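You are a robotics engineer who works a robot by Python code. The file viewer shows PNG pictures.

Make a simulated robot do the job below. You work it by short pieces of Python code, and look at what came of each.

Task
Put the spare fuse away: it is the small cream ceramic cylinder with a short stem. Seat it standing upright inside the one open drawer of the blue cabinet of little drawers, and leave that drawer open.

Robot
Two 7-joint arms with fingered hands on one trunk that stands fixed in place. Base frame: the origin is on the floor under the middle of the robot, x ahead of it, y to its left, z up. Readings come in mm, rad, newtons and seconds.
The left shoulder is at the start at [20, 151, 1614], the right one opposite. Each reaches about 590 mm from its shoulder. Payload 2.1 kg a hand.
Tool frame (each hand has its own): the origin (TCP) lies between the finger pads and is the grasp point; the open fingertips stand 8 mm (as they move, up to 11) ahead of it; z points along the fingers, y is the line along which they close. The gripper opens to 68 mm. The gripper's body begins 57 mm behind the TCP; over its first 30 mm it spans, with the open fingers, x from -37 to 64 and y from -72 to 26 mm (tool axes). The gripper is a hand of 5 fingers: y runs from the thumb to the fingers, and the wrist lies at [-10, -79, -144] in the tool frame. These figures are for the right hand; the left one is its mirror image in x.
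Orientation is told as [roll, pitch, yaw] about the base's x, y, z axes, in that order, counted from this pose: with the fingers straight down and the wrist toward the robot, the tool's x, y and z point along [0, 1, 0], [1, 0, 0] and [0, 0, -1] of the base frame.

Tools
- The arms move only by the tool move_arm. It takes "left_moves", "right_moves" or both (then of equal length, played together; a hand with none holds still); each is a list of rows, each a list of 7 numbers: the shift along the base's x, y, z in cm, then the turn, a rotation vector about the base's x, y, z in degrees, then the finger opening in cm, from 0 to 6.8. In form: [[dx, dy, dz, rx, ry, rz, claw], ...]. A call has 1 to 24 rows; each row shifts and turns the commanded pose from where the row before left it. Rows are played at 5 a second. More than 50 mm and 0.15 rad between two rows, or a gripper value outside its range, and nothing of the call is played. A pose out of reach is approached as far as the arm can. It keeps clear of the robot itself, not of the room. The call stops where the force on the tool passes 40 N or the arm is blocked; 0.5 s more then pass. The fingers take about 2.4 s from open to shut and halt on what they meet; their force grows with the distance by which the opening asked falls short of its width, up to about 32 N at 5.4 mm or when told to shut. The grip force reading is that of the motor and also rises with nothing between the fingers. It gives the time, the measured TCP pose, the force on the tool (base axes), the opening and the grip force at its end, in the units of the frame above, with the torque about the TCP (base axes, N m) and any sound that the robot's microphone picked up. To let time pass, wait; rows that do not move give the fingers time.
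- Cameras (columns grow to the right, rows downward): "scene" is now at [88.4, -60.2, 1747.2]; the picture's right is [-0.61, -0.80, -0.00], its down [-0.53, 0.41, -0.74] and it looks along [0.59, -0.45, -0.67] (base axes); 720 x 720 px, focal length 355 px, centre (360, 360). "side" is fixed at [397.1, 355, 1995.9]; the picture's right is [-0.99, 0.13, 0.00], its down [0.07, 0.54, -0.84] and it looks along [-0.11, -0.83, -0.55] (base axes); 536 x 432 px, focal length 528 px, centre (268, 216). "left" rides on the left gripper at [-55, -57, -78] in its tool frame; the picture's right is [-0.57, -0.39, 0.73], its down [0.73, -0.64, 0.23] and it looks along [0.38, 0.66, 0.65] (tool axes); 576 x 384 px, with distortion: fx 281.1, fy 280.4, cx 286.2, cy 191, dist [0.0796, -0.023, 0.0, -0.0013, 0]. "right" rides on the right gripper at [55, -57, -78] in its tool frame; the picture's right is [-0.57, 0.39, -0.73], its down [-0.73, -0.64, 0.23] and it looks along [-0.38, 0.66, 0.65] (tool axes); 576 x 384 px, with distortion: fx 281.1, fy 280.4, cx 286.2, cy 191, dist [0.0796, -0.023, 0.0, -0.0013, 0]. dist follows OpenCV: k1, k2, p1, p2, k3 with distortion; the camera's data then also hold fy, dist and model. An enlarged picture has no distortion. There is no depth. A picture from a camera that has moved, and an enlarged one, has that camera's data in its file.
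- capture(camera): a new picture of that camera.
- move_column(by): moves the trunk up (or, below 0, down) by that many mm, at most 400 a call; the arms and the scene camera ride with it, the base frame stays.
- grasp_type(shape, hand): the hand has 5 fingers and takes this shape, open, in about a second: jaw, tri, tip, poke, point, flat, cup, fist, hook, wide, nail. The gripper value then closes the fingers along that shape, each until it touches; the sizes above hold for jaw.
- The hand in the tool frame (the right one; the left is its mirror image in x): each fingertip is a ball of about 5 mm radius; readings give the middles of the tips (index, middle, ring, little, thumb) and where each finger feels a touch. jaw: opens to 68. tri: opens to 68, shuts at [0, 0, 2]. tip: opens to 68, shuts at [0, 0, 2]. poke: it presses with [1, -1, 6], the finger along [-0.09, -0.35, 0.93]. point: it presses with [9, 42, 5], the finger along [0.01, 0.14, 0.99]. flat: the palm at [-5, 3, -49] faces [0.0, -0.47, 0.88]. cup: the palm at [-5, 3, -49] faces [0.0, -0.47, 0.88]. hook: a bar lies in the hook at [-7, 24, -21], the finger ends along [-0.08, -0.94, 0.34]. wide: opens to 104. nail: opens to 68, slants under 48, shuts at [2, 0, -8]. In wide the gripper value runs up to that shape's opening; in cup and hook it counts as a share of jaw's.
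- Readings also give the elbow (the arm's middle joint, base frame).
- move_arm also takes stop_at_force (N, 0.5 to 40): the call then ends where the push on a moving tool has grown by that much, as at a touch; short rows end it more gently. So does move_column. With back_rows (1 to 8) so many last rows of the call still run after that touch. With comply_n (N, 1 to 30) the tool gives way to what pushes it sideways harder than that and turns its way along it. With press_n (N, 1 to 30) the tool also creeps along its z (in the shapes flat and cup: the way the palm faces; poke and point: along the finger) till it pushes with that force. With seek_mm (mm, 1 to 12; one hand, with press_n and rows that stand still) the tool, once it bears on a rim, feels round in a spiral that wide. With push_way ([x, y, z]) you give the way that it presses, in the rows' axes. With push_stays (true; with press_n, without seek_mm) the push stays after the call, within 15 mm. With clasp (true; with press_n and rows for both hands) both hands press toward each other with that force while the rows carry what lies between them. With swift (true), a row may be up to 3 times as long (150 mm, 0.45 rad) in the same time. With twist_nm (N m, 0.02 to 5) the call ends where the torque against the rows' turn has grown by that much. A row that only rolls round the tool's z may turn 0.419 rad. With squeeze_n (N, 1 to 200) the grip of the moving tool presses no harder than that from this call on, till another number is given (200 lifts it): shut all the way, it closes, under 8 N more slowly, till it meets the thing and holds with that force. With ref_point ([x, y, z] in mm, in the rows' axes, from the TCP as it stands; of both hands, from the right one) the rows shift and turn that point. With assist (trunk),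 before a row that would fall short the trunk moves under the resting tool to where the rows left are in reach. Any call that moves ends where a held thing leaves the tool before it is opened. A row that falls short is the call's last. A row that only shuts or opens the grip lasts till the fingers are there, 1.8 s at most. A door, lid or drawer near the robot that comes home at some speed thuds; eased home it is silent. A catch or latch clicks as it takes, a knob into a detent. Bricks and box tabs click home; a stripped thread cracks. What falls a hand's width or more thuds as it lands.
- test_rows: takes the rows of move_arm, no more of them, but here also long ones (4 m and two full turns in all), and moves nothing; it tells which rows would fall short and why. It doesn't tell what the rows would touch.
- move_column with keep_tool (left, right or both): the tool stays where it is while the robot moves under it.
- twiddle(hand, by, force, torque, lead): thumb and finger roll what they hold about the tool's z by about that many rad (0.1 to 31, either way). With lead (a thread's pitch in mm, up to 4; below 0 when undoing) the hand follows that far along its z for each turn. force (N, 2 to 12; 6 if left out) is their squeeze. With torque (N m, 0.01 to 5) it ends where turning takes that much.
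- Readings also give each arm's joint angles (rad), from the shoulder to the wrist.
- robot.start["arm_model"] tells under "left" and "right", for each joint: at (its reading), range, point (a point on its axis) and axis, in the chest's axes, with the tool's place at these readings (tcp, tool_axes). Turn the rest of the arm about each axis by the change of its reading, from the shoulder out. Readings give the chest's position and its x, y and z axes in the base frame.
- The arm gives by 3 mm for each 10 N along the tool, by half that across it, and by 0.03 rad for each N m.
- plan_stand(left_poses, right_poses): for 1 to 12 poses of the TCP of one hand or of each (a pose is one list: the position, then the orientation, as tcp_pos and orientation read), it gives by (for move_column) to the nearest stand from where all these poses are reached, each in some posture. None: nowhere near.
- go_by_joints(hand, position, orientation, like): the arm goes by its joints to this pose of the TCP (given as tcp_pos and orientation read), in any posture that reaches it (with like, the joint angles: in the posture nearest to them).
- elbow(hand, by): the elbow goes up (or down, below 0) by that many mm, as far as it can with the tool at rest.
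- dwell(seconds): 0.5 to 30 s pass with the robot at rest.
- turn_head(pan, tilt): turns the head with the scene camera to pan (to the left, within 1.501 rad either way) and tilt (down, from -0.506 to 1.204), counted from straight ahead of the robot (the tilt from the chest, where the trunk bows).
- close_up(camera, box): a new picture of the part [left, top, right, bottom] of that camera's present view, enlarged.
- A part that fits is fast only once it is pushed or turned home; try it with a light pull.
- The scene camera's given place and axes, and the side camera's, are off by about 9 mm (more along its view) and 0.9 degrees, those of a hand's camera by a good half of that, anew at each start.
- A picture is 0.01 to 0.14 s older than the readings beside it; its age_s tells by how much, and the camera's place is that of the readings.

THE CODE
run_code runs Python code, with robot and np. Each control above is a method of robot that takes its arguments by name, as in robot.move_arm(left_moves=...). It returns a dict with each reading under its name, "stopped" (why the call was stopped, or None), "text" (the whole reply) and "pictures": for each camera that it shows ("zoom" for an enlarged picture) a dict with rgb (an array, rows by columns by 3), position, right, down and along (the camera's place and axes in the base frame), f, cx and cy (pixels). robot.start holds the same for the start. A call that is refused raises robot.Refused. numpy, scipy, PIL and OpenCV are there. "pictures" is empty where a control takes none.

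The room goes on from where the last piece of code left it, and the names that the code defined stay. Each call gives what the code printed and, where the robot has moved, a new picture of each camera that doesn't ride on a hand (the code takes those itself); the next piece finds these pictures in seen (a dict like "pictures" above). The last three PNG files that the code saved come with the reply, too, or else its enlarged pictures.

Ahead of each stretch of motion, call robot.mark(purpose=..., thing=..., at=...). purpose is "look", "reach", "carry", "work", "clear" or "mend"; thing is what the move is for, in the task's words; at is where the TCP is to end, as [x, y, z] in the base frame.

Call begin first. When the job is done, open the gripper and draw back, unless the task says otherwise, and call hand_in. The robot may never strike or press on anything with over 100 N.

Request:
begin()

```text
The code runs in /workdir/runs/start0.
t: 0.0
left_tcp_pos: [295.3, -56.7, 1646.0]
left_orientation: [-0.001, 0.001, 0.002]
left_ft_force: [0.3, -1.0, 0.9]
left_torque: [0.03, 0.02, 0.01]
left_opening: 67.6
left_grip_force: 0.1
left_shape: jaw
left_fingertips: [[-4.0, 38.1, 2.0], [6.7, 39.0, 3.5], [18.3, 38.8, -0.5], [28.4, 36.9, -12.4], [-0.4, -38.9, 1.1]]
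left_joint angles: [2.236, 0.134, -1.48, 1.627, 1.593, -1.663, 1.496]
left_elbow: [194.0, 155.0, 1749.5]
right_tcp_pos: [207.9, -313.3, 1703.3]
right_orientation: [-0.003, 0.002, 0.0]
right_ft_force: [0.5, 0.8, 0.2]
right_torque: [-0.04, 0.01, 0.03]
right_opening: 68.1
right_grip_force: 0.1
right_shape: jaw
right_fingertips: [[3.7, 38.2, 1.8], [-6.7, 38.5, 3.0], [-17.3, 39.5, 0.0], [-28.5, 37.0, -13.0], [-0.6, -39.0, 1.4]]
right_joint angles: [0.618, 1.969, 0.248, 1.752, 2.002, -1.696, 0.265]
right_elbow: [-13.8, -348.8, 1699.7]
trunk travel left (down, up): [-852.0, 51.0]
chest position: [4.5, -3.4, 1614.6]
chest axes: [[1.0, 0.0, -0.0026], [0.0, 1.0, 0.0021], [0.0026, -0.0021, 1.0]]
head pan, tilt: [-0.651, 0.731]
at 0 s; pictures: scene, side
```

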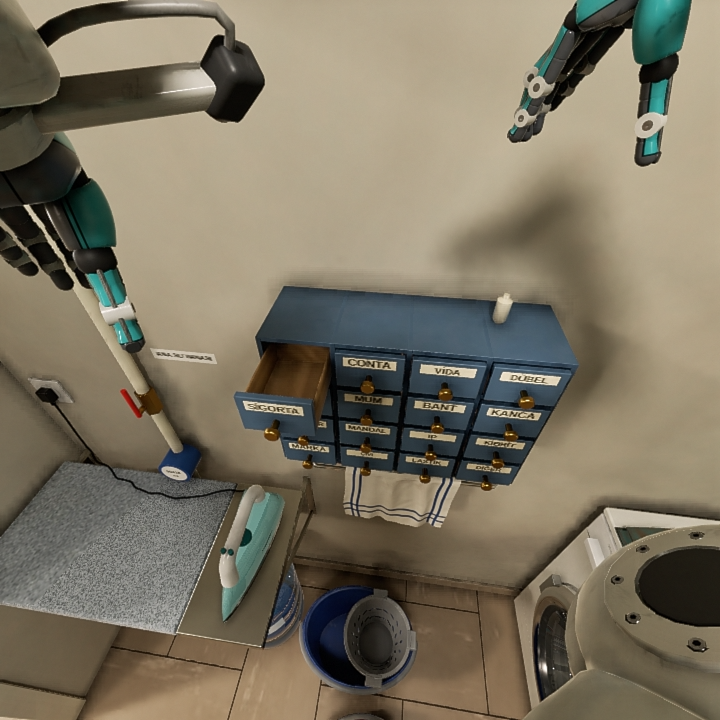

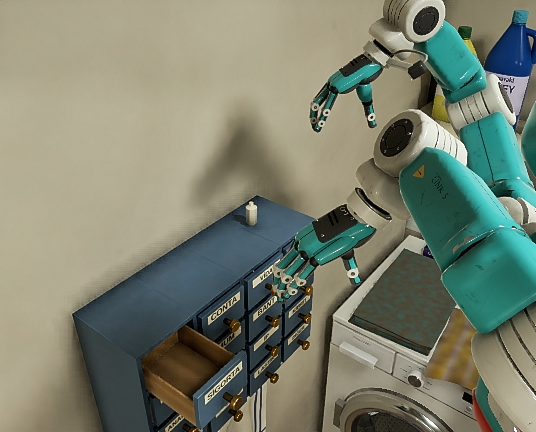

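```python
from PIL import Image
import json
st=robot.start
print(st.keys())
for k,v in st['pictures'].items():
    print(k,{a:(b if a!='rgb' else b.shape) for a,b in v.items()})
print(st['arm_model'])
z1=robot.close_up(camera='scene',box=[463,268,543,348])
z2=robot.close_up(camera='side',box=[212,174,292,254])
z3=robot.close_up(camera='scene',box=[220,320,360,460])
for i,z in enumerate([z1,z2,z3]):
    p=z['pictures']['zoom']; print({a:(b if a!='rgb' else b.shape) for a,b in p.items()})
    Image.fromarray(p['rgb']).save(f'z{i}.png')
```

```text
dict_keys(['stopped', 'text', 't', 'left_tcp_pos', 'left_orientation', 'left_ft_force', 'left_torque', 'left_opening', 'left_grip_force', 'left_shape', 'left_fingertips', 'left_joint angles', 'left_elbow', 'right_tcp_pos', 'right_orientation', 'right_ft_force', 'right_torque', 'right_opening', 'right_grip_force', 'right_shape', 'right_fingertips', 'right_joint angles', 'right_elbow', 'trunk travel left (down, up)', 'chest position', 'chest axes', 'head pan, tilt', 'pictures', 'arm_model'])
scene {'position': array([  88.4,  -60.2, 1747.2]), 'right': array([-6.057e-01, -7.957e-01, -2.000e-04]), 'down': array([-0.533 ,  0.4059, -0.7424]), 'along': array([ 0.5908, -0.4496, -0.67  ]), 'f': 355.2, 'cx': 360.0, 'cy': 360.0, 'age_s': 0.022, 'rgb': (720, 720, 3)}
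right {'position': array([ 150.9, -257.5, 1782.1]), 'right': array([ 0.3884, -0.5665,  0.7268]), 'down': array([-0.6391, -0.7338, -0.2304]), 'along': array([ 0.6638, -0.375 , -0.6471]), 'f': 281.1, 'cx': 286.2, 'cy': 191.0, 'fy': 280.4, 'dist': array([ 0.0796, -0.023 ,  0.    , -0.0013,  0.    ]), 'model': 'radial', 'age_s': 0.024, 'rgb': (384, 576, 3)}
left {'position': array([ 240. , -112.1, 1724.7]), 'right': array([-0.3867, -0.5667, -0.7275]), 'down': array([-0.6413,  0.7322, -0.2294]), 'along': array([ 0.6627,  0.3778, -0.6466]), 'f': 281.1, 'cx': 286.2, 'cy': 191.0, 'fy': 280.4, 'dist': array([ 0.0796, -0.023 ,  0.    , -0.0013,  0.    ]), 'model': 'radial', 'age_s': 0.046, 'rgb': (384, 576, 3)}
side {'position': array([ 397.1,  355. , 1995.9]), 'right': array([-0.9914,  0.1306,  0.    ]), 'down': array([ 0.0715,  0.5428, -0.8368]), 'along': array([-0.1093, -0.8296, -0.5475]), 'f': 528.1, 'cx': 268.0, 'cy': 216.0, 'age_s': 0.027, 'rgb': (432, 536, 3)}
{'left': {'at': [2.23612, 0.13369, -1.47934, 1.62577, 1.59401, -1.66295, 1.49592], 'range': [[-1.15192, 2.96706], [-0.40143, 2.56563], [-2.56563, 2.56563], [0.03491, 2.51327], [-2.86234, 2.86234], [-2.00713, 2.00713], [-3.00197, 3.00197]], 'point': [[16.1, 95.1, 0.0], [16.1, 154.3, -0.1], [67.1, 163.1, 40.1], [187.2, 158.7, 137.8], [207.3, 96.7, 161.5], [208.0, -39.4, 178.2], [241.3, -39.5, 134.4]], 'axis': [[0.0, -1.0, 0.0021], [-0.6192, 0.0017, 0.7853], [-0.7783, -0.1346, -0.6133], [0.6261, -0.0922, -0.7742], [-0.0049, 0.9925, -0.1221], [-0.794, -0.0781, -0.6028], [-0.6048, 0.0022, 0.7964]], 'slides': [False, False, False, False, False, False, False], 'tcp': [287.8, -49.7, 34.7], 'tool_axes': [[-0.0012, 1.0, -0.0037], [1.0, 0.0012, 0.0037], [0.0038, -0.0037, -1.0]]}, 'right': {'at': [0.61854, 1.96786, 0.24819, 1.75318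, 2.00259, -1.69646, 0.26477], 'range': [[-1.15192, 2.96706], [-0.40143, 2.56563], [-2.56563, 2.56563], [0.03491, 2.51327], [-2.86234, 2.86234], [-2.00713, 2.00713], [-3.00197, 3.00197]], 'point': [[16.1, -88.2, 0.4], [16.1, -147.4, 0.6], [1.3, -207.8, 21.3], [-16.4, -346.2, 88.7], [25.3, -351.8, 143.7], [119.4, -315.9, 236.7], [152.6, -316.1, 192.9]], 'axis': [[0.0, -1.0, 0.0021], [-0.8133, -0.0012, -0.5819], [-0.225, -0.9215, 0.3165], [-0.72, 0.3761, 0.5833], [0.6864, 0.2621, 0.6783], [0.2084, -0.9646, 0.1618], [0.6051, -0.0028, -0.7961]], 'slides': [False, False, False, False, False, False, False], 'tcp': [199.2, -306.5, 93.2], 'tool_axes': [[-0.0001, 1.0, -0.0036], [1.0, 0.0002, 0.0041], [0.0041, -0.0036, -1.0]]}}
{'position': array([  88.4,  -60.2, 1747.2]), 'right': array([-6.057e-01, -7.957e-01, -2.000e-04]), 'down': array([-0.533 ,  0.4059, -0.7424]), 'along': array([ 0.5908, -0.4496, -0.67  ]), 'f': 3197.0, 'cx': -927.0, 'cy': 828.0, 'age_s': 0.022, 'rgb': (720, 720, 3)}
{'position': array([ 397.1,  355. , 1995.9]), 'right': array([-0.9914,  0.1306,  0.    ]), 'down': array([ 0.0715,  0.5428, -0.8368]), 'along': array([-0.1093, -0.8296, -0.5475]), 'f': 2851.8, 'cx': 354.4, 'cy': 226.8, 'age_s': 0.027, 'rgb': (432, 536, 3)}
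{'position': array([  88.4,  -60.2, 1747.2]), 'right': array([-6.057e-01, -7.957e-01, -2.000e-04]), 'down': array([-0.533 ,  0.4059, -0.7424]), 'along': array([ 0.5908, -0.4496, -0.67  ]), 'f': 1826.9, 'cx': 720.0, 'cy': 205.7, 'age_s': 0.022, 'rgb': (720, 720, 3)}
at 0 s; pictures: z0.png, z1.png, z2.png
```

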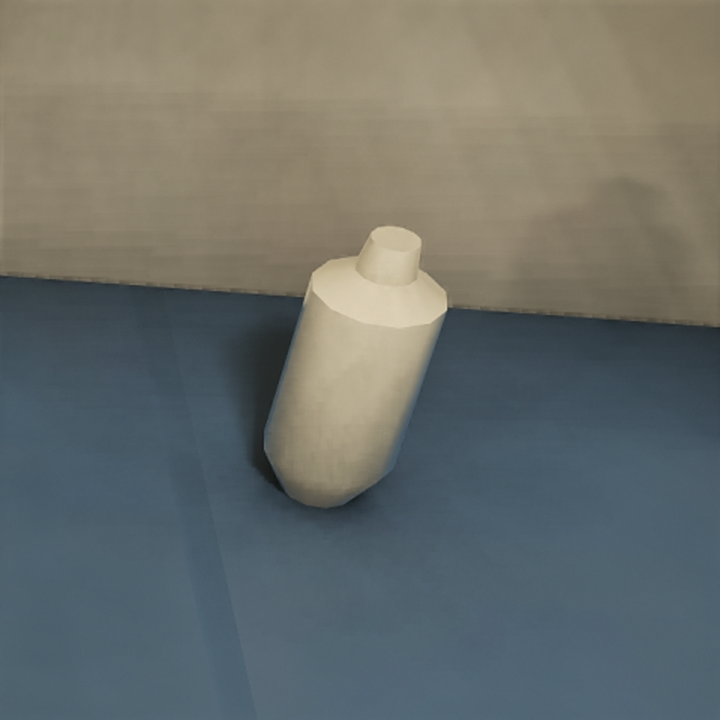

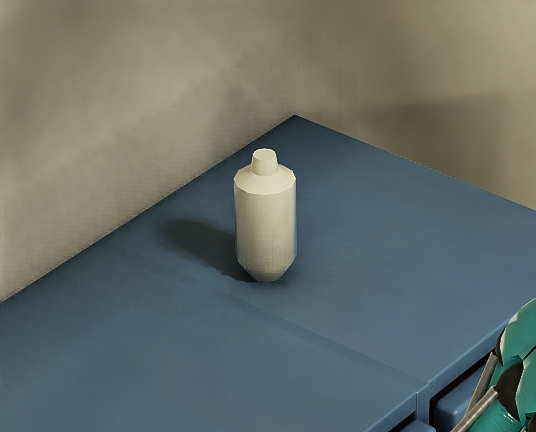

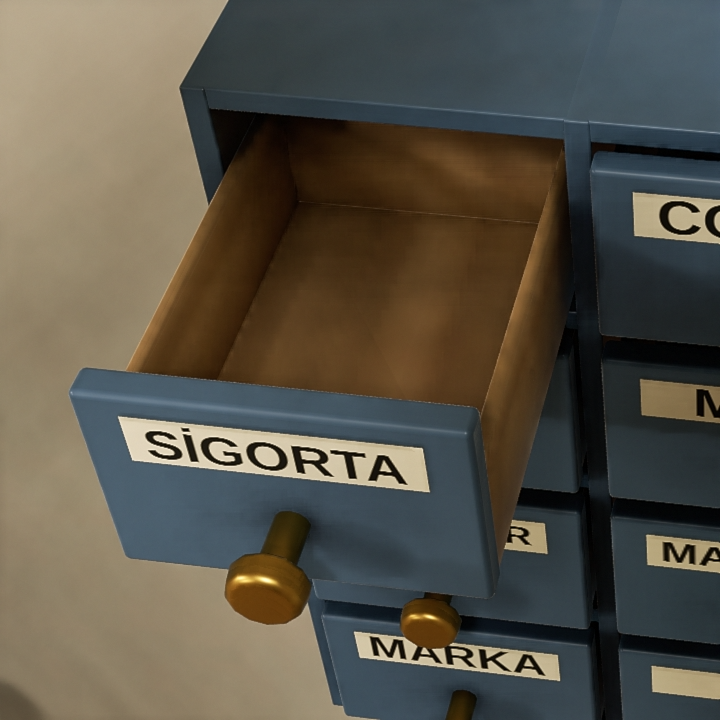

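```python
z4=robot.close_up(camera='side',box=[130,312,260,432])
p=z4['pictures']['zoom']; print({a:(b if a!='rgb' else b.shape) for a,b in p.items()})
Image.fromarray(p['rgb']).save('z4.png')
Image.fromarray(st['pictures']['left']['rgb']).resize((1152,768),Image.LANCZOS).save('l.png')
Image.fromarray(st['pictures']['right']['rgb']).resize((1152,768),Image.LANCZOS).save('r.png')
```

```text
{'position': array([ 397.1,  355. , 1995.9]), 'right': array([-0.9914,  0.1306,  0.    ]), 'down': array([ 0.0715,  0.5428, -0.8368]), 'along': array([-0.1093, -0.8296, -0.5475]), 'f': 1901.2, 'cx': 530.8, 'cy': -345.6, 'age_s': 0.027, 'rgb': (432, 536, 3)}
at 0 s; pictures: z4.png, l.png, r.png
```

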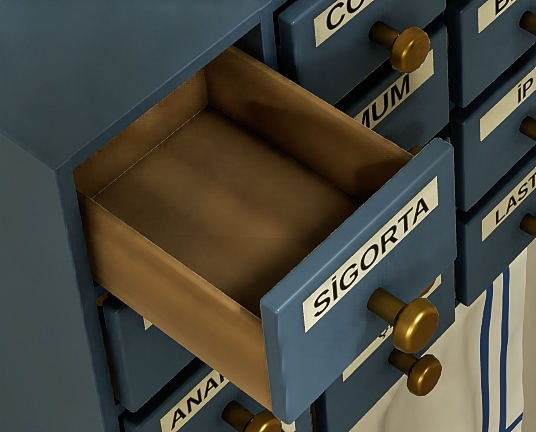

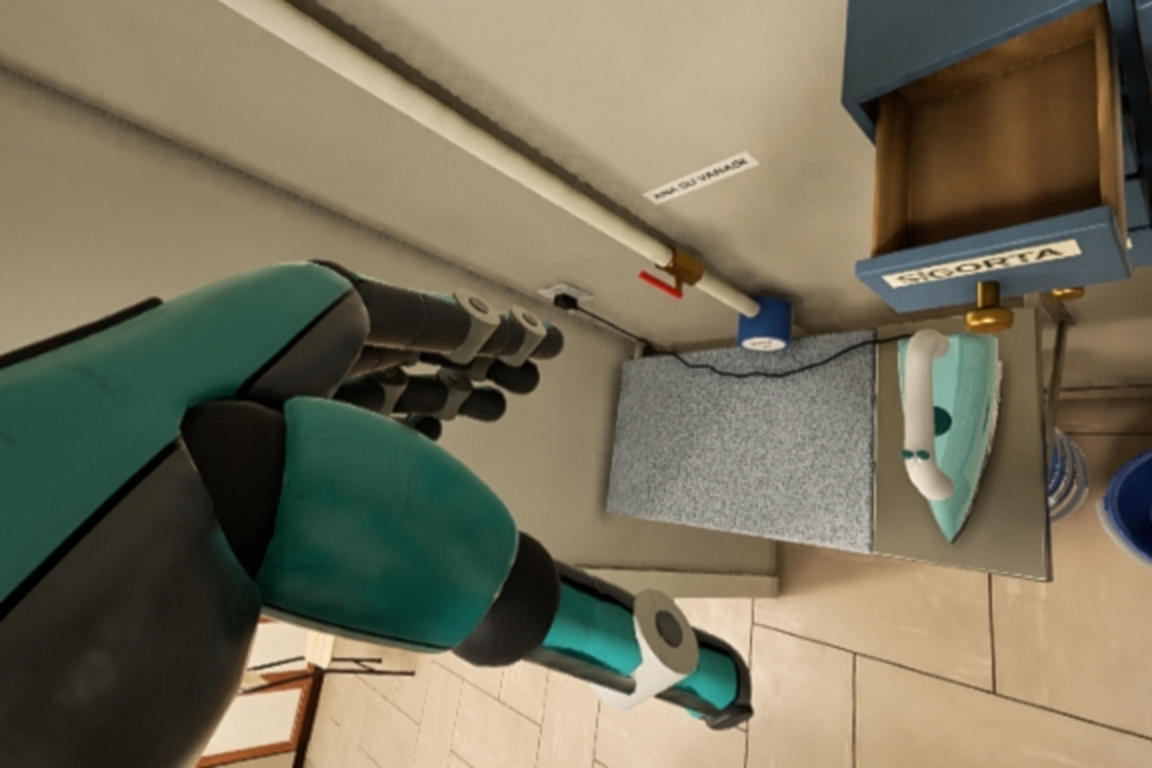

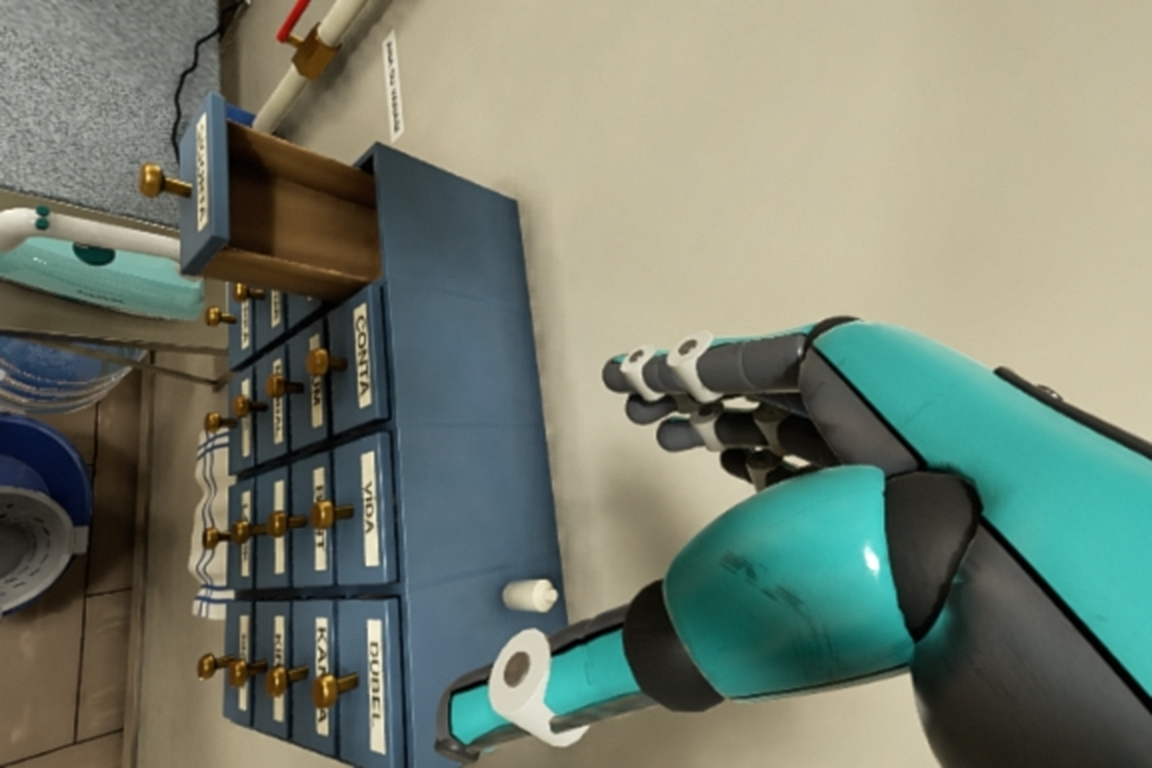

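```python
Z={}
def zoom(name,cam,box,scale=None):
    p=robot.close_up(camera=cam,box=box)['pictures']['zoom']; p['cam']=cam
    Z[name]=p
    im=Image.fromarray(p['rgb'])
    if scale: im=im.resize((im.width*scale,im.height*scale),Image.LANCZOS)
    im.save(name+'.png'); print(name,p['rgb'].shape,p['f'],p['cx'],p['cy'],p['position'],p['along'])
    return p
for n,z,c in [('s_fuse',z1,'scene'),('d_fuse',z2,'side'),('s_dr',z3,'scene'),('d_dr',z4,'side')]:
    Z[n]=z['pictures']['zoom']; Z[n]['cam']=c
zoom('r_fuse','right',[217,266,313,330],2)
zoom('r_dr','right',[60,40,240,160],2)
zoom('l_dr','left',[336,0,576,180],2)
```

```text
r_fuse (384, 576, 3) 1702.3 414.2 -447.9 [ 150.9 -257.5 1782.1] [ 0.6638 -0.375  -0.6471]
r_dr (384, 576, 3) 913.2 713.5 480.9 [ 150.9 -257.5 1782.1] [ 0.6638 -0.375  -0.6471]
l_dr (384, 576, 3) 616.3 -44.0 406.8 [ 240.  -112.1 1724.7] [ 0.6627  0.3778 -0.6466]
at 0 s; pictures: r_fuse.png, r_dr.png, l_dr.png
```

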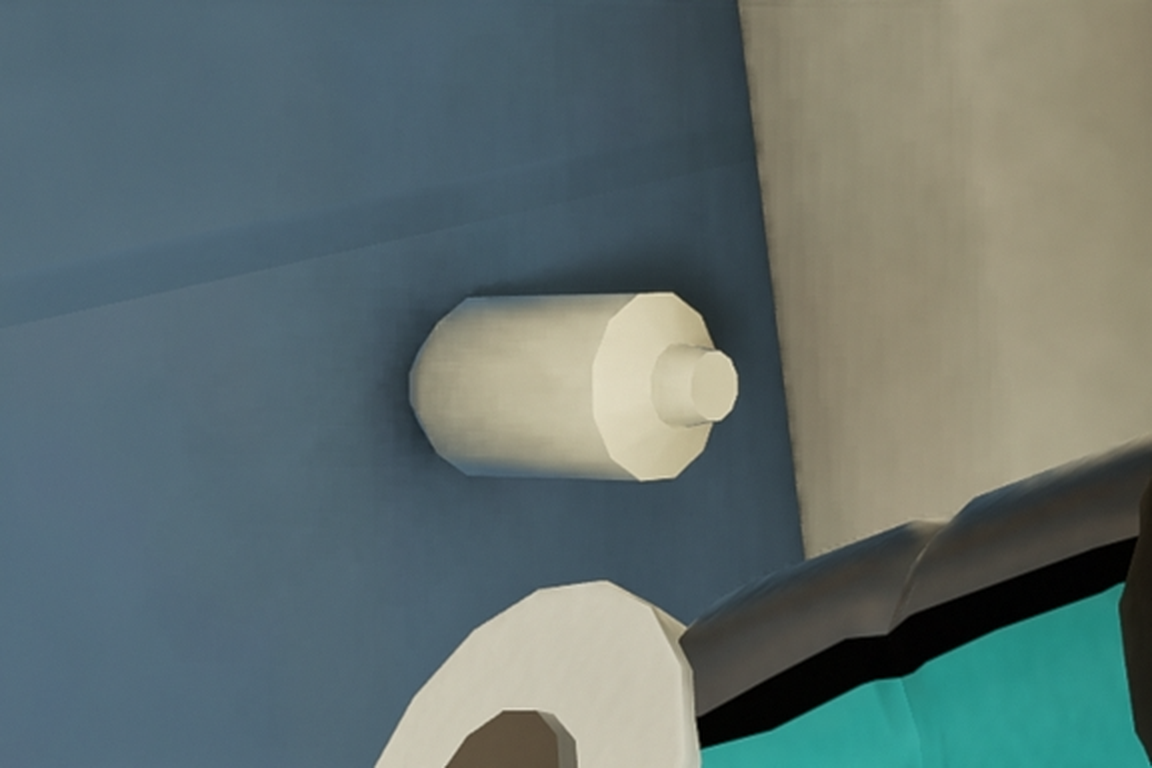

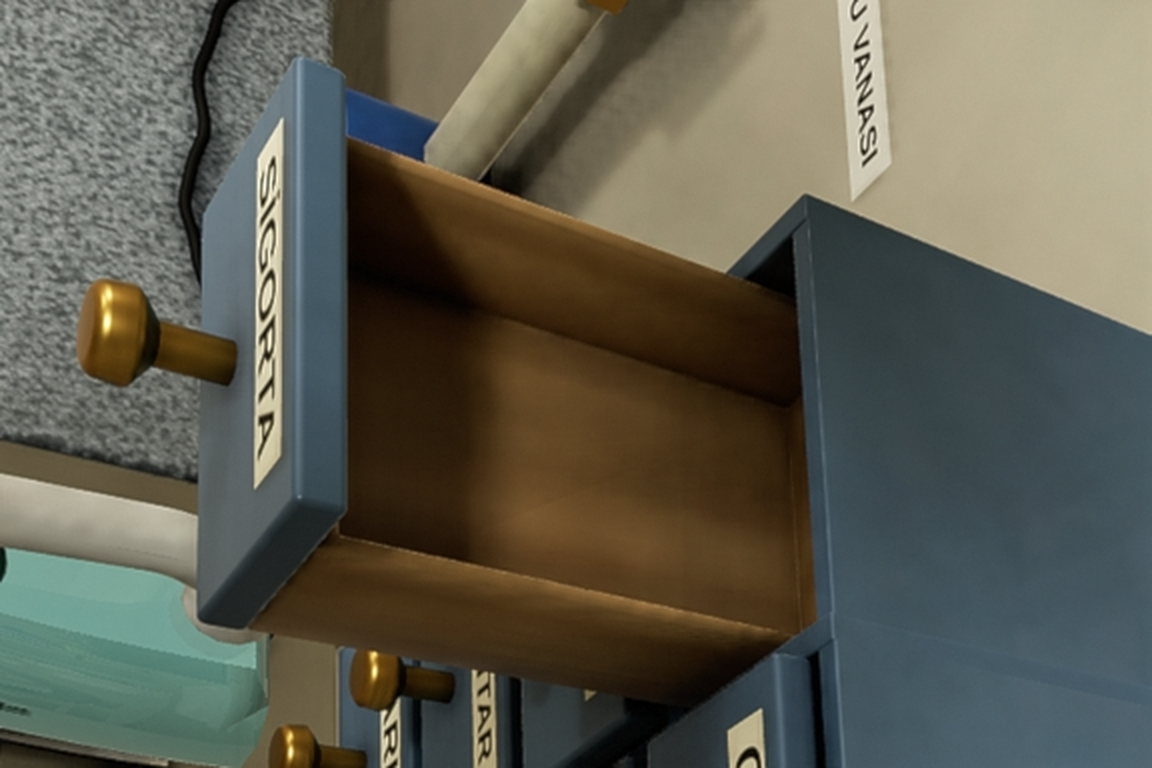

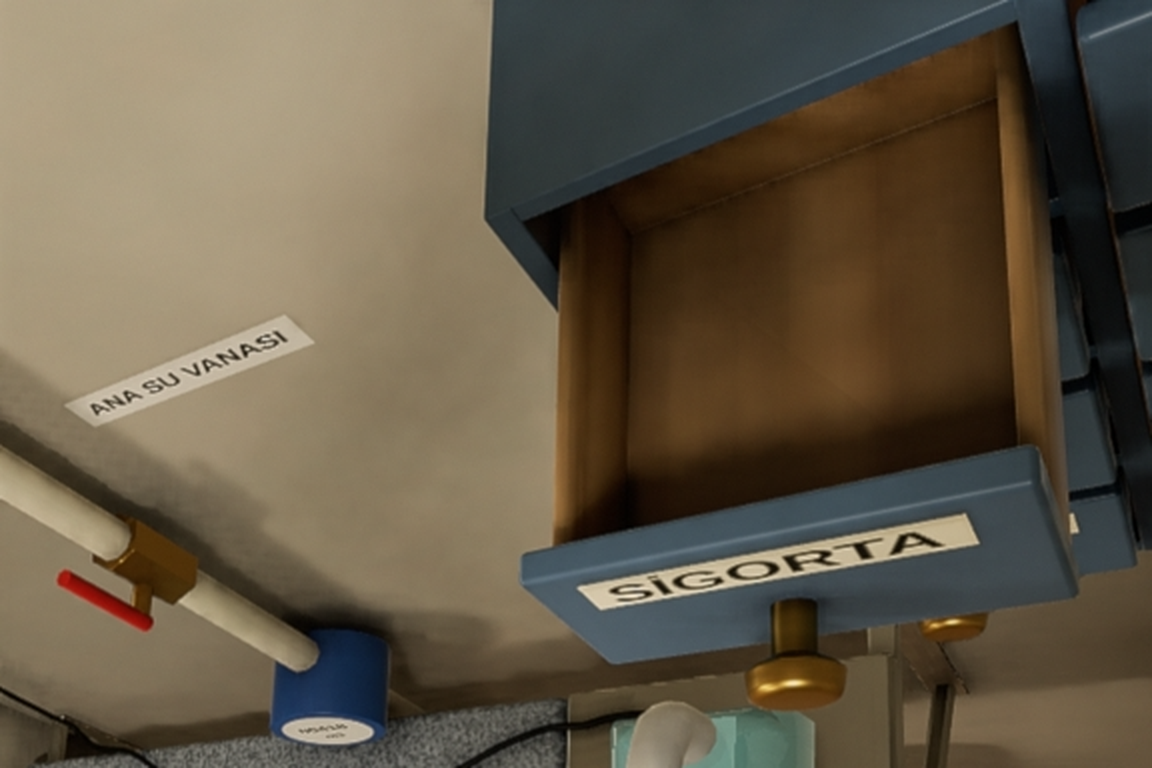

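```python
zoom('s_left','scene',[140,260,320,440])
zoom('s_right','scene',[460,280,600,420])
zoom('s_hand','scene',[490,10,680,200])
```

```text
s_left (720, 720, 3) 1420.9 880.0 400.0 [  88.4  -60.2 1747.2] [ 0.5908 -0.4496 -0.67  ]
s_right (720, 720, 3) 1826.9 -514.3 411.4 [  88.4  -60.2 1747.2] [ 0.5908 -0.4496 -0.67  ]
s_hand (720, 720, 3) 1346.1 -492.6 1326.3 [  88.4  -60.2 1747.2] [ 0.5908 -0.4496 -0.67  ]
at 0 s; pictures: s_left.png, s_right.png, s_hand.png
```

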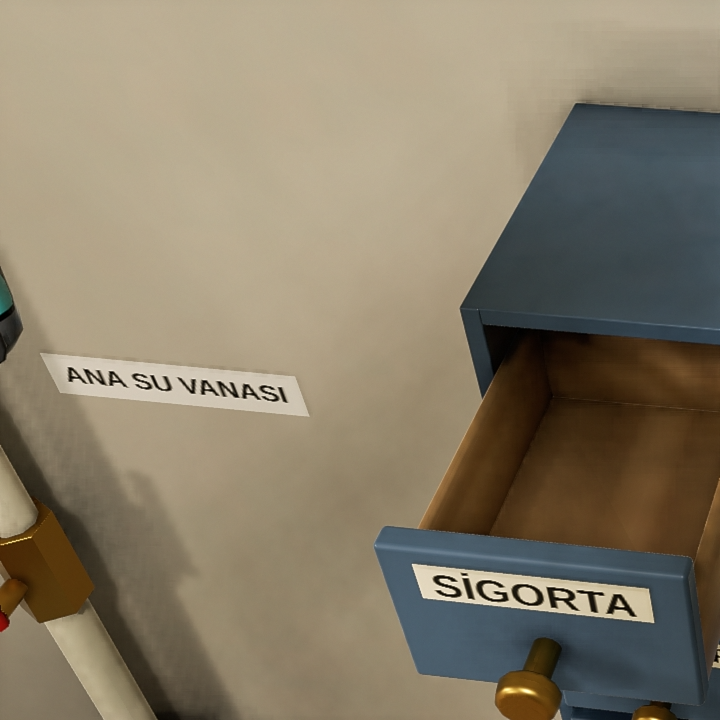

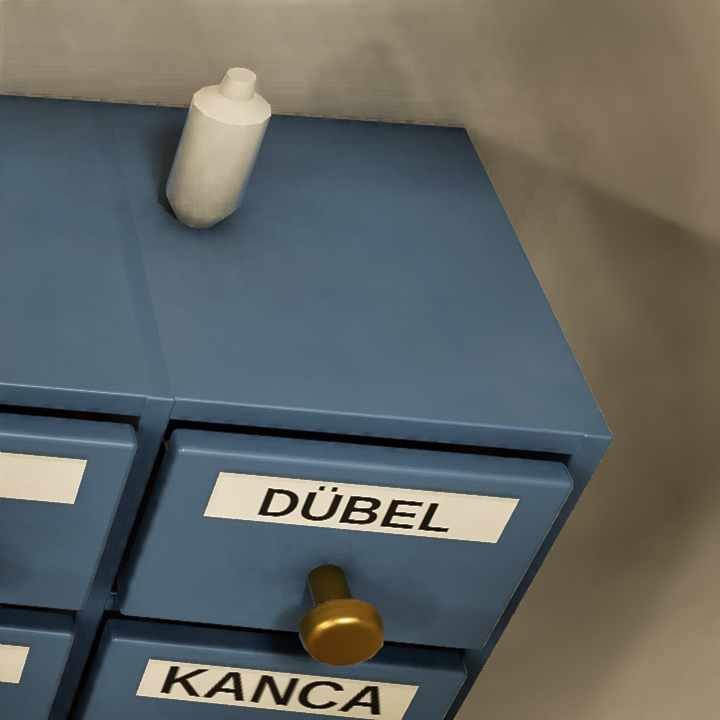

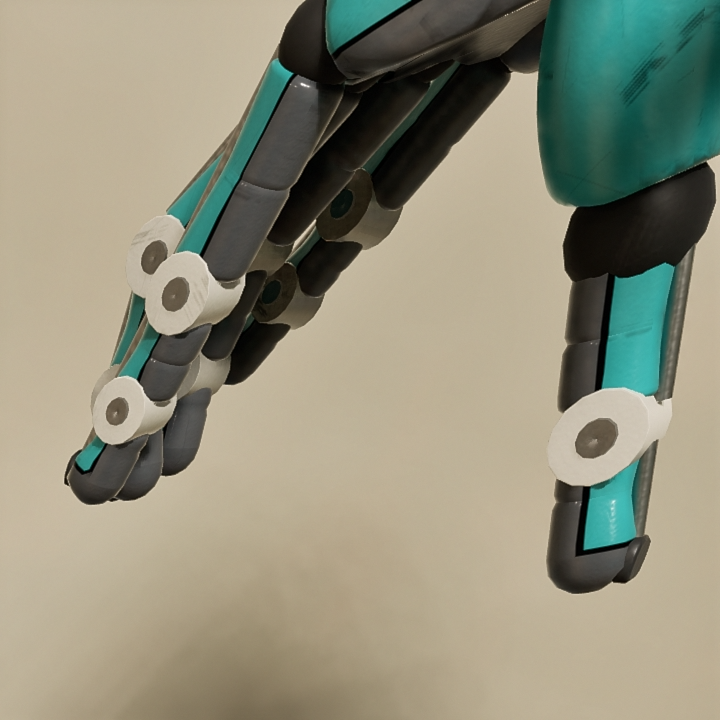

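```python
zoom('d_hand','side',[290,60,400,150],2)
zoom('d_cab','side',[60,180,330,400],2)
zoom('r_hand','right',[140,160,476,384],2)
```

```text
d_hand (432, 536, 3) 2535.0 -101.6 748.8 [ 397.1  355.  1995.9] [-0.1093 -0.8296 -0.5475]
d_cab (432, 536, 3) 1037.0 411.3 70.7 [ 397.1  355.  1995.9] [-0.1093 -0.8296 -0.5475]
r_hand (384, 576, 3) 493.7 251.5 54.4 [ 150.9 -257.5 1782.1] [ 0.6638 -0.375  -0.6471]
at 0 s; pictures: d_hand.png, d_cab.png, r_hand.png
```

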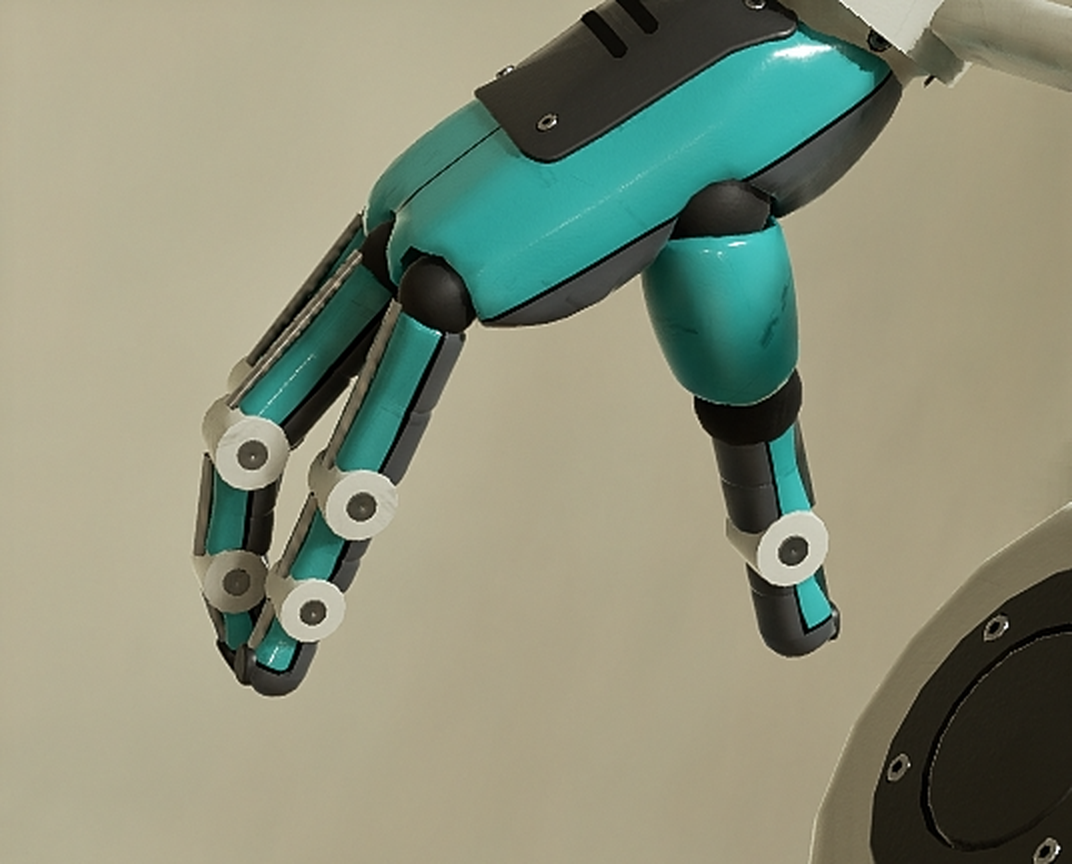

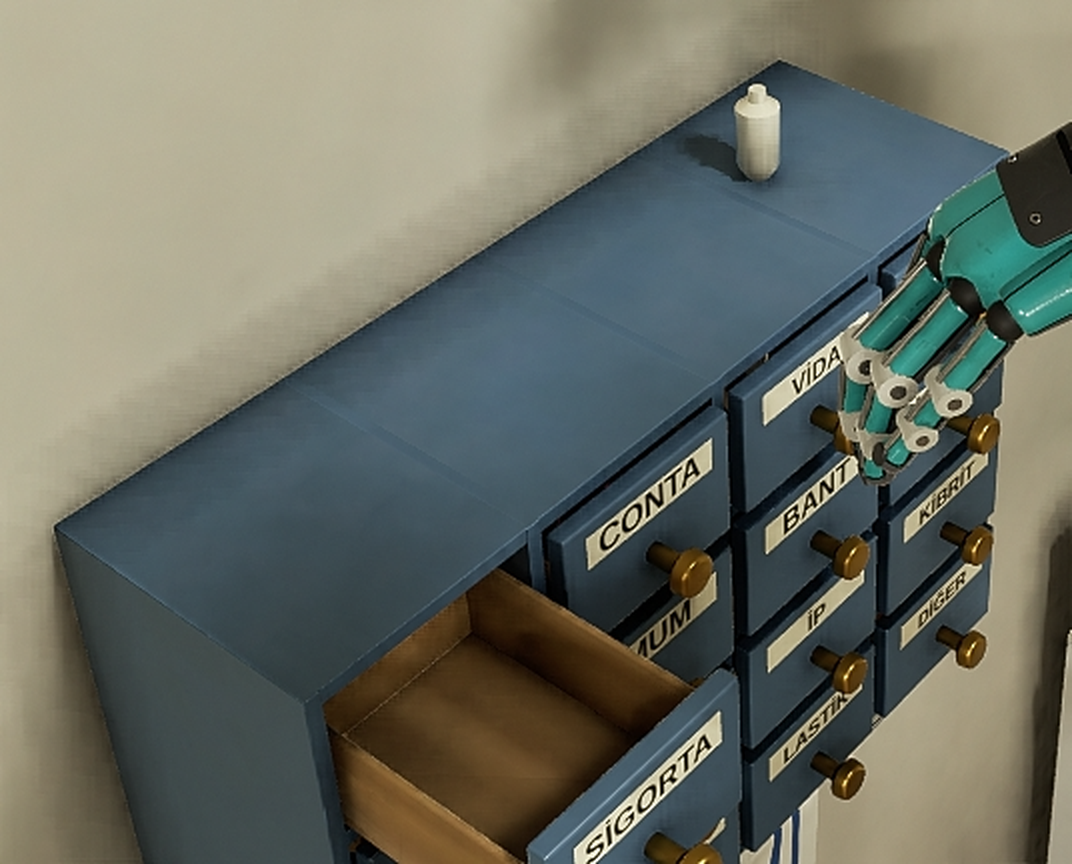

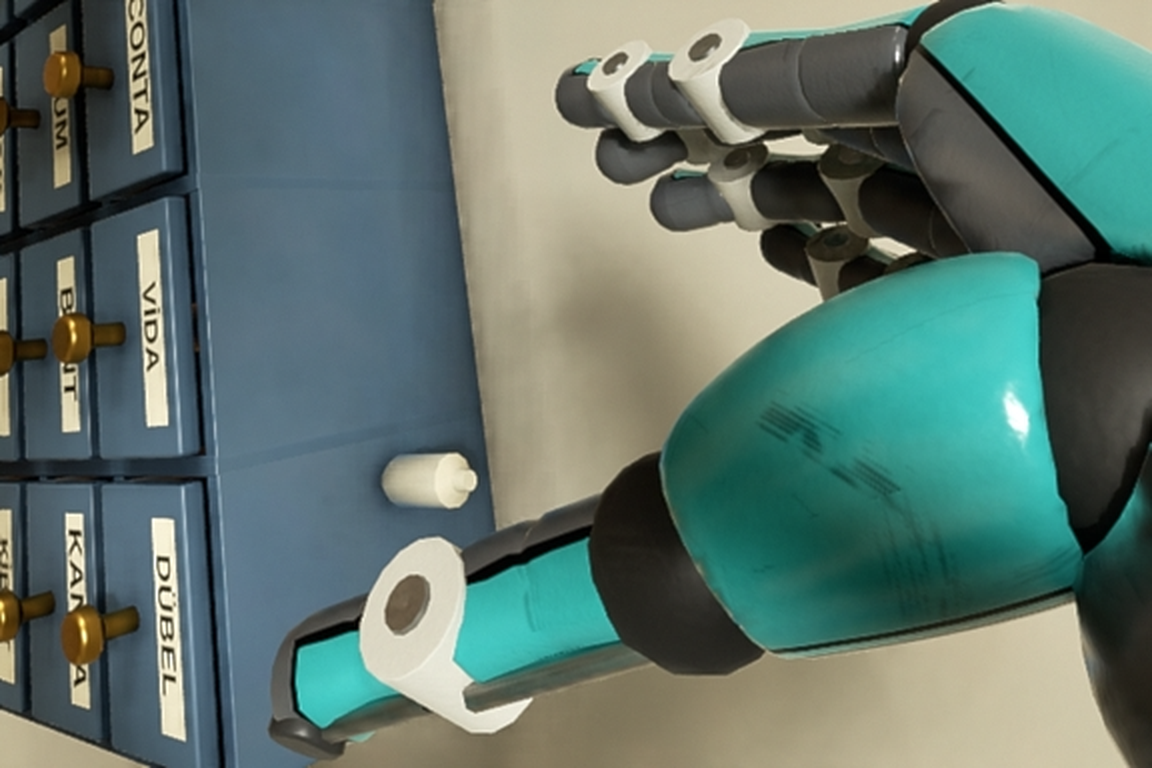

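```python
from scipy.spatial.transform import Rotation as Rot
from scipy.optimize import least_squares
import cv2
np.set_printoptions(precision=2,suppress=True,linewidth=160)
R0=np.array([[0,1,0],[1,0,0],[0,0,-1.]]).T
def Rtool(o): return Rot.from_euler('xyz',o).as_matrix()@R0
def ori(R): return Rot.from_matrix(R@R0.T).as_euler('xyz')
for k,v in st['pictures'].items():
    Z[k]=dict(v); Z[k]['cam']=k
SC={'r_fuse':2,'r_dr':2,'l_dr':2,'d_hand':2,'d_cab':2,'r_hand':2,'left':2,'right':2}
obs={
'A':{'s_dr':(180,88),'d_dr':(55,169),'r_dr':(806,194),'l_dr':(485,218),'s_left':(460,308)},
'lTL':{'s_dr':(118,416),'d_dr':(304,297),'r_dr':(284,117),'l_dr':(577,586)},
'lTR':{'s_dr':(425,446),'d_dr':(436,175),'r_dr':(281,453),'l_dr':(966,513)},
'lBR':{'s_dr':(430,492),'d_dr':(438,204),'r_dr':(254,490),'l_dr':(979,544)},
'lBL':{'s_dr':(132,461),'d_dr':(305,332),'r_dr':(258,159),'l_dr':(601,610)},
'fBL':{'s_dr':(299,202),'r_dr':(787,407),'l_dr':(633,235)},
'fuse':{'s_fuse':(397,239),'d_fuse':(264,154),'r_fuse':(714,385)},
'cBR':{'d_fuse':(295,115),'s_right':(466,128)},
'cBL':{'s_left':(576,103),'d_cab':(54,526),'right':(516,200)},
'wTL':{'s_left':(40,352),'l_dr':(65,405)},
'wTR':{'s_left':(296,376),'l_dr':(286,315),'r_dr':(891,163)},
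'wBR':{'s_left':(310,417),'l_dr':(314,342),'r_dr':(853,200)},
'wBL':{'s_left':(60,392),'l_dr':(94,426)},
'dTL':{'s_right':(220,472),'r_hand':(174,518)},
'dTR':{'s_right':(520,499),'r_hand':(186,742)},
'dBR':{'s_right':(497,543),'r_hand':(162,734)},
'dBL':{'s_right':(204,516),'r_hand':(151,517)},
'jT':{'s_hand':(596,437),'d_hand':(793,550),'r_hand':(406,604)},
'jI1':{'s_hand':(175,294),'d_hand':(361,507),'r_hand':(704,47)},
'jI2':{'s_hand':(117,411),'d_hand':(313,612),'r_hand':(615,63)},
'thumb':{'s_hand':(583,558),'d_hand':(794,622),'r_hand':(328,682)},
'index':{'s_hand':(95,480),'d_hand':(275,668),'r_hand':(587,96)},
'mid':{'r_hand':(626,154),'s_hand':(133,476)},
'ring':{'r_hand':(678,203),'s_hand':(173,454)},
'div3':{'s_right':(174,399),'r_hand':(218,474),'d_cab':(877,254)},
}
def tips(r,h='right'):
    return np.array(r[h+'_tcp_pos'])+np.array(r[h+'_fingertips'])@Rtool(r[h+'_orientation']).T
T0=tips(st)
known={'index':T0[0],'mid':T0[1],'ring':T0[2],'thumb':T0[4]}
def nrm(name,uv):
    p=Z[name]; s=SC.get(name,1); u,v=uv[0]/s,uv[1]/s
    if 'dist' in p and p.get('model'):
        K=np.array([[p['f'],0,p['cx']],[0,p['fy'],p['cy']],[0,0,1]])
        return cv2.undistortPoints(np.array([[[u,v]]],float),K,np.array(p['dist'])).ravel()
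    return np.array([(u-p['cx'])/p['f'],(v-p['cy'])/p['f']])
cams=['scene','side','right','left']
CORR={c:np.zeros(6) for c in cams}
def pose(name,corr=None):
    p=Z[name]; c=(corr or CORR)[p['cam']]
    R=np.array([p['right'],p['down'],p['along']]).T
    return np.array(p['position'])+R@c[:3], R@Rot.from_rotvec(c[3:]).as_matrix()
def ray(name,uv):
    o,R=pose(name); d=R@np.append(nrm(name,uv),1); return o,d/np.linalg.norm(d)
def tri(ob):
    A=np.zeros((3,3));b=np.zeros(3)
    for n,uv in ob.items():
        o,d=ray(n,uv);M=np.eye(3)-np.outer(d,d);A+=M;b+=M@o
    return np.linalg.solve(A,b)
def onz(name,uv,z):
    o,d=ray(name,uv); return o+d*(z-o[2])/d[2]
def proj(name,P):
    o,R=pose(name);q=R.T@(np.array(P)-o);p=Z[name];s=SC.get(name,1)
    if p.get('model'):
        K=np.array([[p['f'],0,p['cx']],[0,p['fy'],p['cy']],[0,0,1]])
        return cv2.projectPoints(q[None],np.zeros(3),np.zeros(3),K,np.array(p['dist']))[0].ravel()*s
    return s*np.array([p['cx']+p['f']*q[0]/q[2],p['cy']+p['f']*q[1]/q[2]])
for k in obs: print(k,tri(obs[k]),known.get(k,''))
level=[('A','cBR'),('A','cBL'),('A','div3'),('lTL','lTR'),('lBL','lBR'),('lTL','dTL'),('lTL','dTR'),('lBL','dBL'),('lBL','dBR'),('wTL','wTR'),('wBL','wBR')]
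def BA(verbose=True):
    global CORR,PT
    names=list(obs); N={(k,n):np.append(nrm(n,uv),1) for k in obs for n,uv in obs[k].items()}
    x0=np.concatenate([np.zeros(24)]+[known[k] if k in known else tri(obs[k]) for k in names])
    def f(x,rep=False):
        corr={c:x[6*i:6*i+6] for i,c in enumerate(cams)}; P={k:x[24+3*i:27+3*i] for i,k in enumerate(names)}
        r=[]
        for c in cams:
            s=1 if c in('scene','side') else .55
            r+=list(corr[c][:3]/(np.array([4.5,4.5,7])*s))+list(corr[c][3:]/(0.009*s))
        ps={}
        for (k,n),v in N.items():
            if n not in ps: ps[n]=pose(n,corr)
            o,R=ps[n];q=R.T@(P[k]-o)
            sig=max(1.3/(Z[n]['f']*SC.get(n,1)),0.0007)
            if k in known: sig=0.6/np.linalg.norm(q)
            e=(q[:2]/q[2]-v[:2])/sig; r+=list(e)
            if rep and np.abs(e).max()>1.5: print('  res',k,n,e)
        for k in known: r+=list((P[k]-known[k])/0.7)
        for a,b in level: r.append((P[a][2]-P[b][2])/0.4)
        return np.array(r)
    s=least_squares(f,x0,x_scale='jac',loss='soft_l1'); x=s.x
    CORR={c:x[6*i:6*i+6] for i,c in enumerate(cams)}; PT={k:x[24+3*i:27+3*i] for i,k in enumerate(names)}
    C=np.linalg.inv(s.jac.T@s.jac); sd=np.sqrt(np.diag(C))
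    f(x,True); print('cost',s.cost,len(s.fun)-len(x))
    for c in cams: print(c,CORR[c][:3],np.degrees(CORR[c][3:]))
    if verbose:
        for i,k in enumerate(names): print(k,PT[k],sd[24+3*i:27+3*i])
BA()
```

```text
A [ 522.94 -193.67 1409.49] 
lTL [ 427.15 -129.72 1394.08] 
lTR [ 371.65 -185.93 1392.73] 
lBR [ 371.54 -185.81 1374.83] 
lBL [ 428.21 -129.3  1374.67] 
fBL [ 545.68 -231.53 1327.37] 
fuse [ 319.51 -515.63 1462.73] 
cBR [ 293.67 -611.55 1417.33] 
cBL [ 628.26 -300.26 1409.35] 
wTL [ 881.65  -58.19 1215.25] 
wTR [ 785.68 -170.61 1202.59] 
wBR [ 789.39 -170.5  1168.1 ] 
wBL [ 887.34  -57.49 1180.74] 
dTL [ 260.35 -455.67 1383.87] 
dTR [ 202.   -514.42 1383.53] 
dBR [ 201.65 -513.5  1366.51] 
dBL [ 259.74 -454.86 1366.88] 
jT [ 170.18 -306.51 1715.02] 
jI1 [ 233.09 -301.92 1726.57] 
jI2 [ 239.15 -303.77 1710.56] 
thumb [ 166.64 -314.54 1699.98] [ 168.9  -313.9  1701.98]
index [ 243.34 -309.43 1699.82] [ 246.1  -309.61 1701.41]
mid [ 250.71 -328.58 1697.7 ] [ 246.39 -320.01 1700.24]
ring [ 250.67 -339.82 1700.18] [ 247.4  -330.6  1703.27]
div3 [ 271.66 -442.46 1409.17] 
  res lTL d_dr [-0.54  2.19]
  res lTR s_dr [-1.87  0.81]
  res thumb s_hand [2.48 0.2 ]
cost 22.5727153752013 92
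scene [-0.56 -4.33  1.61] [-0.17  0.12 -0.03]
side [-2.59 -1.41  7.62] [ 0.4  -0.17 -0.21]
right [-3.45 -1.53 -3.23] [ 0.54 -0.13  0.15]
left [-0.41  5.93  1.29] [ 0.18 -0.33 -0.18]
A [ 518.   -190.64 1417.49] [3.1  1.83 2.98]
lTL [ 423.38 -127.07 1403.64] [2.33 1.97 2.98]
lTR [ 368.45 -182.03 1403.7 ] [1.86 1.58 2.98]
lBR [ 368.59 -182.   1385.86] [1.9  1.6  3.17]
lBL [ 423.82 -126.71 1385.82] [2.37 1.99 3.17]
fBL [ 530.69 -223.6  1345.37] [3.61 1.9  4.  ]
fuse [ 320.71 -511.05 1468.2 ] [1.68 2.85 2.63]
cBR [ 298.04 -622.79 1417.46] [1.8  4.05 3.02]
cBL [ 623.8  -296.06 1417.46] [4.16 2.16 3.03]
wTL [ 861.65  -57.42 1231.83] [8.54 3.64 6.32]
wTR [ 755.   -164.23 1231.82] [7.06 2.82 6.31]
wBR [ 757.9  -163.96 1199.82] [7.35 2.87 6.91]
wBL [ 865.22  -56.9  1199.82] [8.87 3.69 6.92]
dTL [ 254.31 -438.03 1403.58] [1.26 2.21 3.  ]
dTR [ 199.04 -493.45 1403.55] [1.25 2.69 3.  ]
dBR [ 199.01 -493.94 1385.87] [1.28 2.74 3.19]
dBL [ 254.29 -438.42 1385.9 ] [1.31 2.26 3.19]
jT [ 172.77 -306.2  1716.81] [0.64 0.67 0.49]
jI1 [ 236.67 -302.15 1727.84] [0.58 0.64 0.49]
jI2 [ 242.32 -303.49 1712.06] [0.59 0.65 0.46]
thumb [ 169.04 -313.75 1702.06] [0.6  0.61 0.48]
index [ 246.42 -309.22 1701.25] [0.57 0.63 0.47]
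mid [ 246.47 -320.32 1700.59] [0.56 0.65 0.5 ]
ring [ 246.72 -331.25 1703.08] [0.74 0.82 0.52]
div3 [ 272.66 -436.67 1417.63] [1.25 2.22 2.98]
at 0 s; pictures: none, as the robot has not moved
```

```python
def cabframe():
    global U,W,A0,M
    A0=PT['A']; U=PT['cBR']-PT['cBL']; U[2]=0; U/=np.linalg.norm(U); W=np.cross([0,0,1],U); M=np.array([U,W,[0,0,1]])
cabframe()
cab=lambda P:M@(np.array(P)-A0)
uncab=lambda q:A0+M.T@np.array(q)
print(U,W,np.degrees(np.arctan2(W[1],W[0])))
for k in PT: print(k,cab(PT[k]))
def onw(name,uv,w):
    o,d=ray(name,uv); return o+d*(w-(o-A0)@W)/(d@W)
def onu(name,uv,u):
    o,d=ray(name,uv); return o+d*(u-(o-A0)@U)/(d@U)
zf=PT['fBL'][2]
print('floor BR',cab(onz('d_dr',(208,107),zf)))
wf=cab(PT['lTL'])[1]
for n,uv in [('s_dr',(70,390)),('s_dr',(476,432)),('s_dr',(127,558)),('s_dr',(492,598))]: print('front',cab(onw(n,uv,wf)))
print('front top back L',cab(tri({'s_dr':(82,368),'l_dr':(526,553),'r_dr':(344,74)})))
print('front top back R',cab(tri({'s_dr':(479,408),'l_dr':(1034,446),'r_dr':(345,512),'d_dr':(436,138)})))
print('right wall top front',cab(tri({'s_dr':(481,408),'r_dr':(338,535)})))
print('knob',cab(tri({'s_dr':(265,598),'d_dr':(422,330)})))
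for z in (-15,-20,-25):
    zz=A0[2]+z
    print(z,'Lwall',cab(onz('s_dr',(128,369),zz)),cab(onz('s_dr',(254,116),zz)),cab(onz('r_dr',(348,137),zz)),cab(onz('l_dr',(555,540),zz)),cab(onz('d_dr',(260,319),zz)))
    print(z,'Rwall',cab(onz('s_dr',(564,146),zz)),cab(onz('s_dr',(482,405),zz)),cab(onz('r_dr',(340,535),zz)),cab(onz('l_dr',(1018,445),zz)),cab(onz('d_dr',(412,154),zz)))
# fuse profile
F=PT['fuse']
for n,(a,b) in {'s_fuse':((310,283),(448,299)),'d_fuse':((234,181),(296,179)),'r_fuse':((655,293),(657,480))}.items():
    o,d1=ray(n,a);_,d2=ray(n,b);dm=(d1+d2)/2
    t=np.linalg.norm((F-o)[:2])/np.linalg.norm(dm[:2]); print('shoulder',np.linalg.norm(d1-d2)*t,(o+dm*t)[2]-A0[2])
for n,(a,b) in [('d_fuse',((237,256),(297,254))),('d_fuse',((250,274),(283,273))),('d_fuse',((252,154),(276,154))),('d_fuse',((251,170),(278,169)))]:
    o,d1=ray(n,a);_,d2=ray(n,b);dm=(d1+d2)/2
    t=np.linalg.norm((F-o)[:2])/np.linalg.norm(dm[:2]); print('ring',np.linalg.norm(d1-d2)*t,(o+dm*t)[2]-A0[2])
```

```text
[-0.71 -0.71  0.  ] [ 0.71 -0.71  0.  ] -44.91459047151373
A [0. 0. 0.]
lTL [  21.79 -111.89  -13.84]
lTR [  99.5  -111.98  -13.79]
lBR [  99.37 -111.9   -31.63]
lBL [  21.22 -111.83  -31.67]
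fBL [ 14.39  32.25 -72.12]
fuse [366.2   86.51  50.71]
cBR [461.34 149.36  -0.03]
cBL [ -0.04 149.36  -0.02]
wTL [-336.97  149.31 -185.66]
wTR [-186.04  149.19 -185.67]
wBR [-188.27  151.05 -217.66]
wBL [-339.86  151.47 -217.66]
dTL [361.38 -12.06 -13.9 ]
dTR [439.65 -12.08 -13.93]
dBR [440.02 -11.75 -31.61]
dBL [361.67 -11.8  -31.58]
jT [ 325.59 -162.89  299.32]
jI1 [ 277.61 -120.49  310.35]
jI2 [ 274.57 -115.55  294.57]
thumb [ 333.57 -160.2   284.57]
index [ 275.73 -108.6   283.76]
mid [ 283.55 -100.72  283.1 ]
ring [291.11 -92.83 285.59]
div3 [347.46  -0.03   0.14]
floor BR [104.68  31.45 -72.12]
front [  10.88 -111.89   -6.15]
front [ 113.6  -111.89   -6.09]
front [  10.2  -111.89  -74.35]
front [ 111.87 -111.89  -73.83]
front top back L [  10.07 -102.14   -8.62]
front top back R [ 111.25 -101.66   -9.84]
right wall top front [ 113.76 -101.81  -10.79]
knob [  60.5  -135.45  -51.61]
-15 Lwall [ 17.6  -95.66 -15.  ] [ 17.08   7.45 -15.  ] [ 20.3  -99.43 -15.  ] [ 15.43 -96.78 -15.  ] [   6.3  -104.43  -15.  ]
-15 Rwall [111.43   6.22 -15.  ] [110.52 -95.58 -15.  ] [ 113.83 -101.18  -15.  ] [108.3  -98.12 -15.  ] [101.92 -96.62 -15.  ]
-20 Lwall [ 14.83 -91.38 -20.  ] [ 14.3   13.22 -20.  ] [ 16.54 -97.87 -20.  ] [ 13.5  -94.26 -20.  ] [   8.87 -101.38  -20.  ]
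-20 Rwall [110.01  11.97 -20.  ] [109.09 -91.3  -20.  ] [111.31 -99.65 -20.  ] [107.82 -95.63 -20.  ] [105.3  -93.51 -20.  ]
-25 Lwall [ 12.06 -87.1  -25.  ] [ 11.52  18.98 -25.  ] [ 12.79 -96.31 -25.  ] [ 11.57 -91.75 -25.  ] [ 11.43 -98.33 -25.  ]
-25 Rwall [108.59  17.71 -25.  ] [107.66 -87.02 -25.  ] [108.78 -98.11 -25.  ] [107.34 -93.13 -25.  ] [108.68 -90.39 -25.  ]
shoulder 21.634331342736257 40.67698028668133
shoulder 22.05263720117462 39.90309453604641
shoulder 21.56376883081661 40.44258131280594
ring 21.706147949973026 7.958651346913257
ring 11.987389998007947 -0.08130728515538976
ring 8.482447226015502 50.73051614043402
ring 9.582625668475856 44.291532870262245
at 0 s; pictures: none, as the robot has not moved
```

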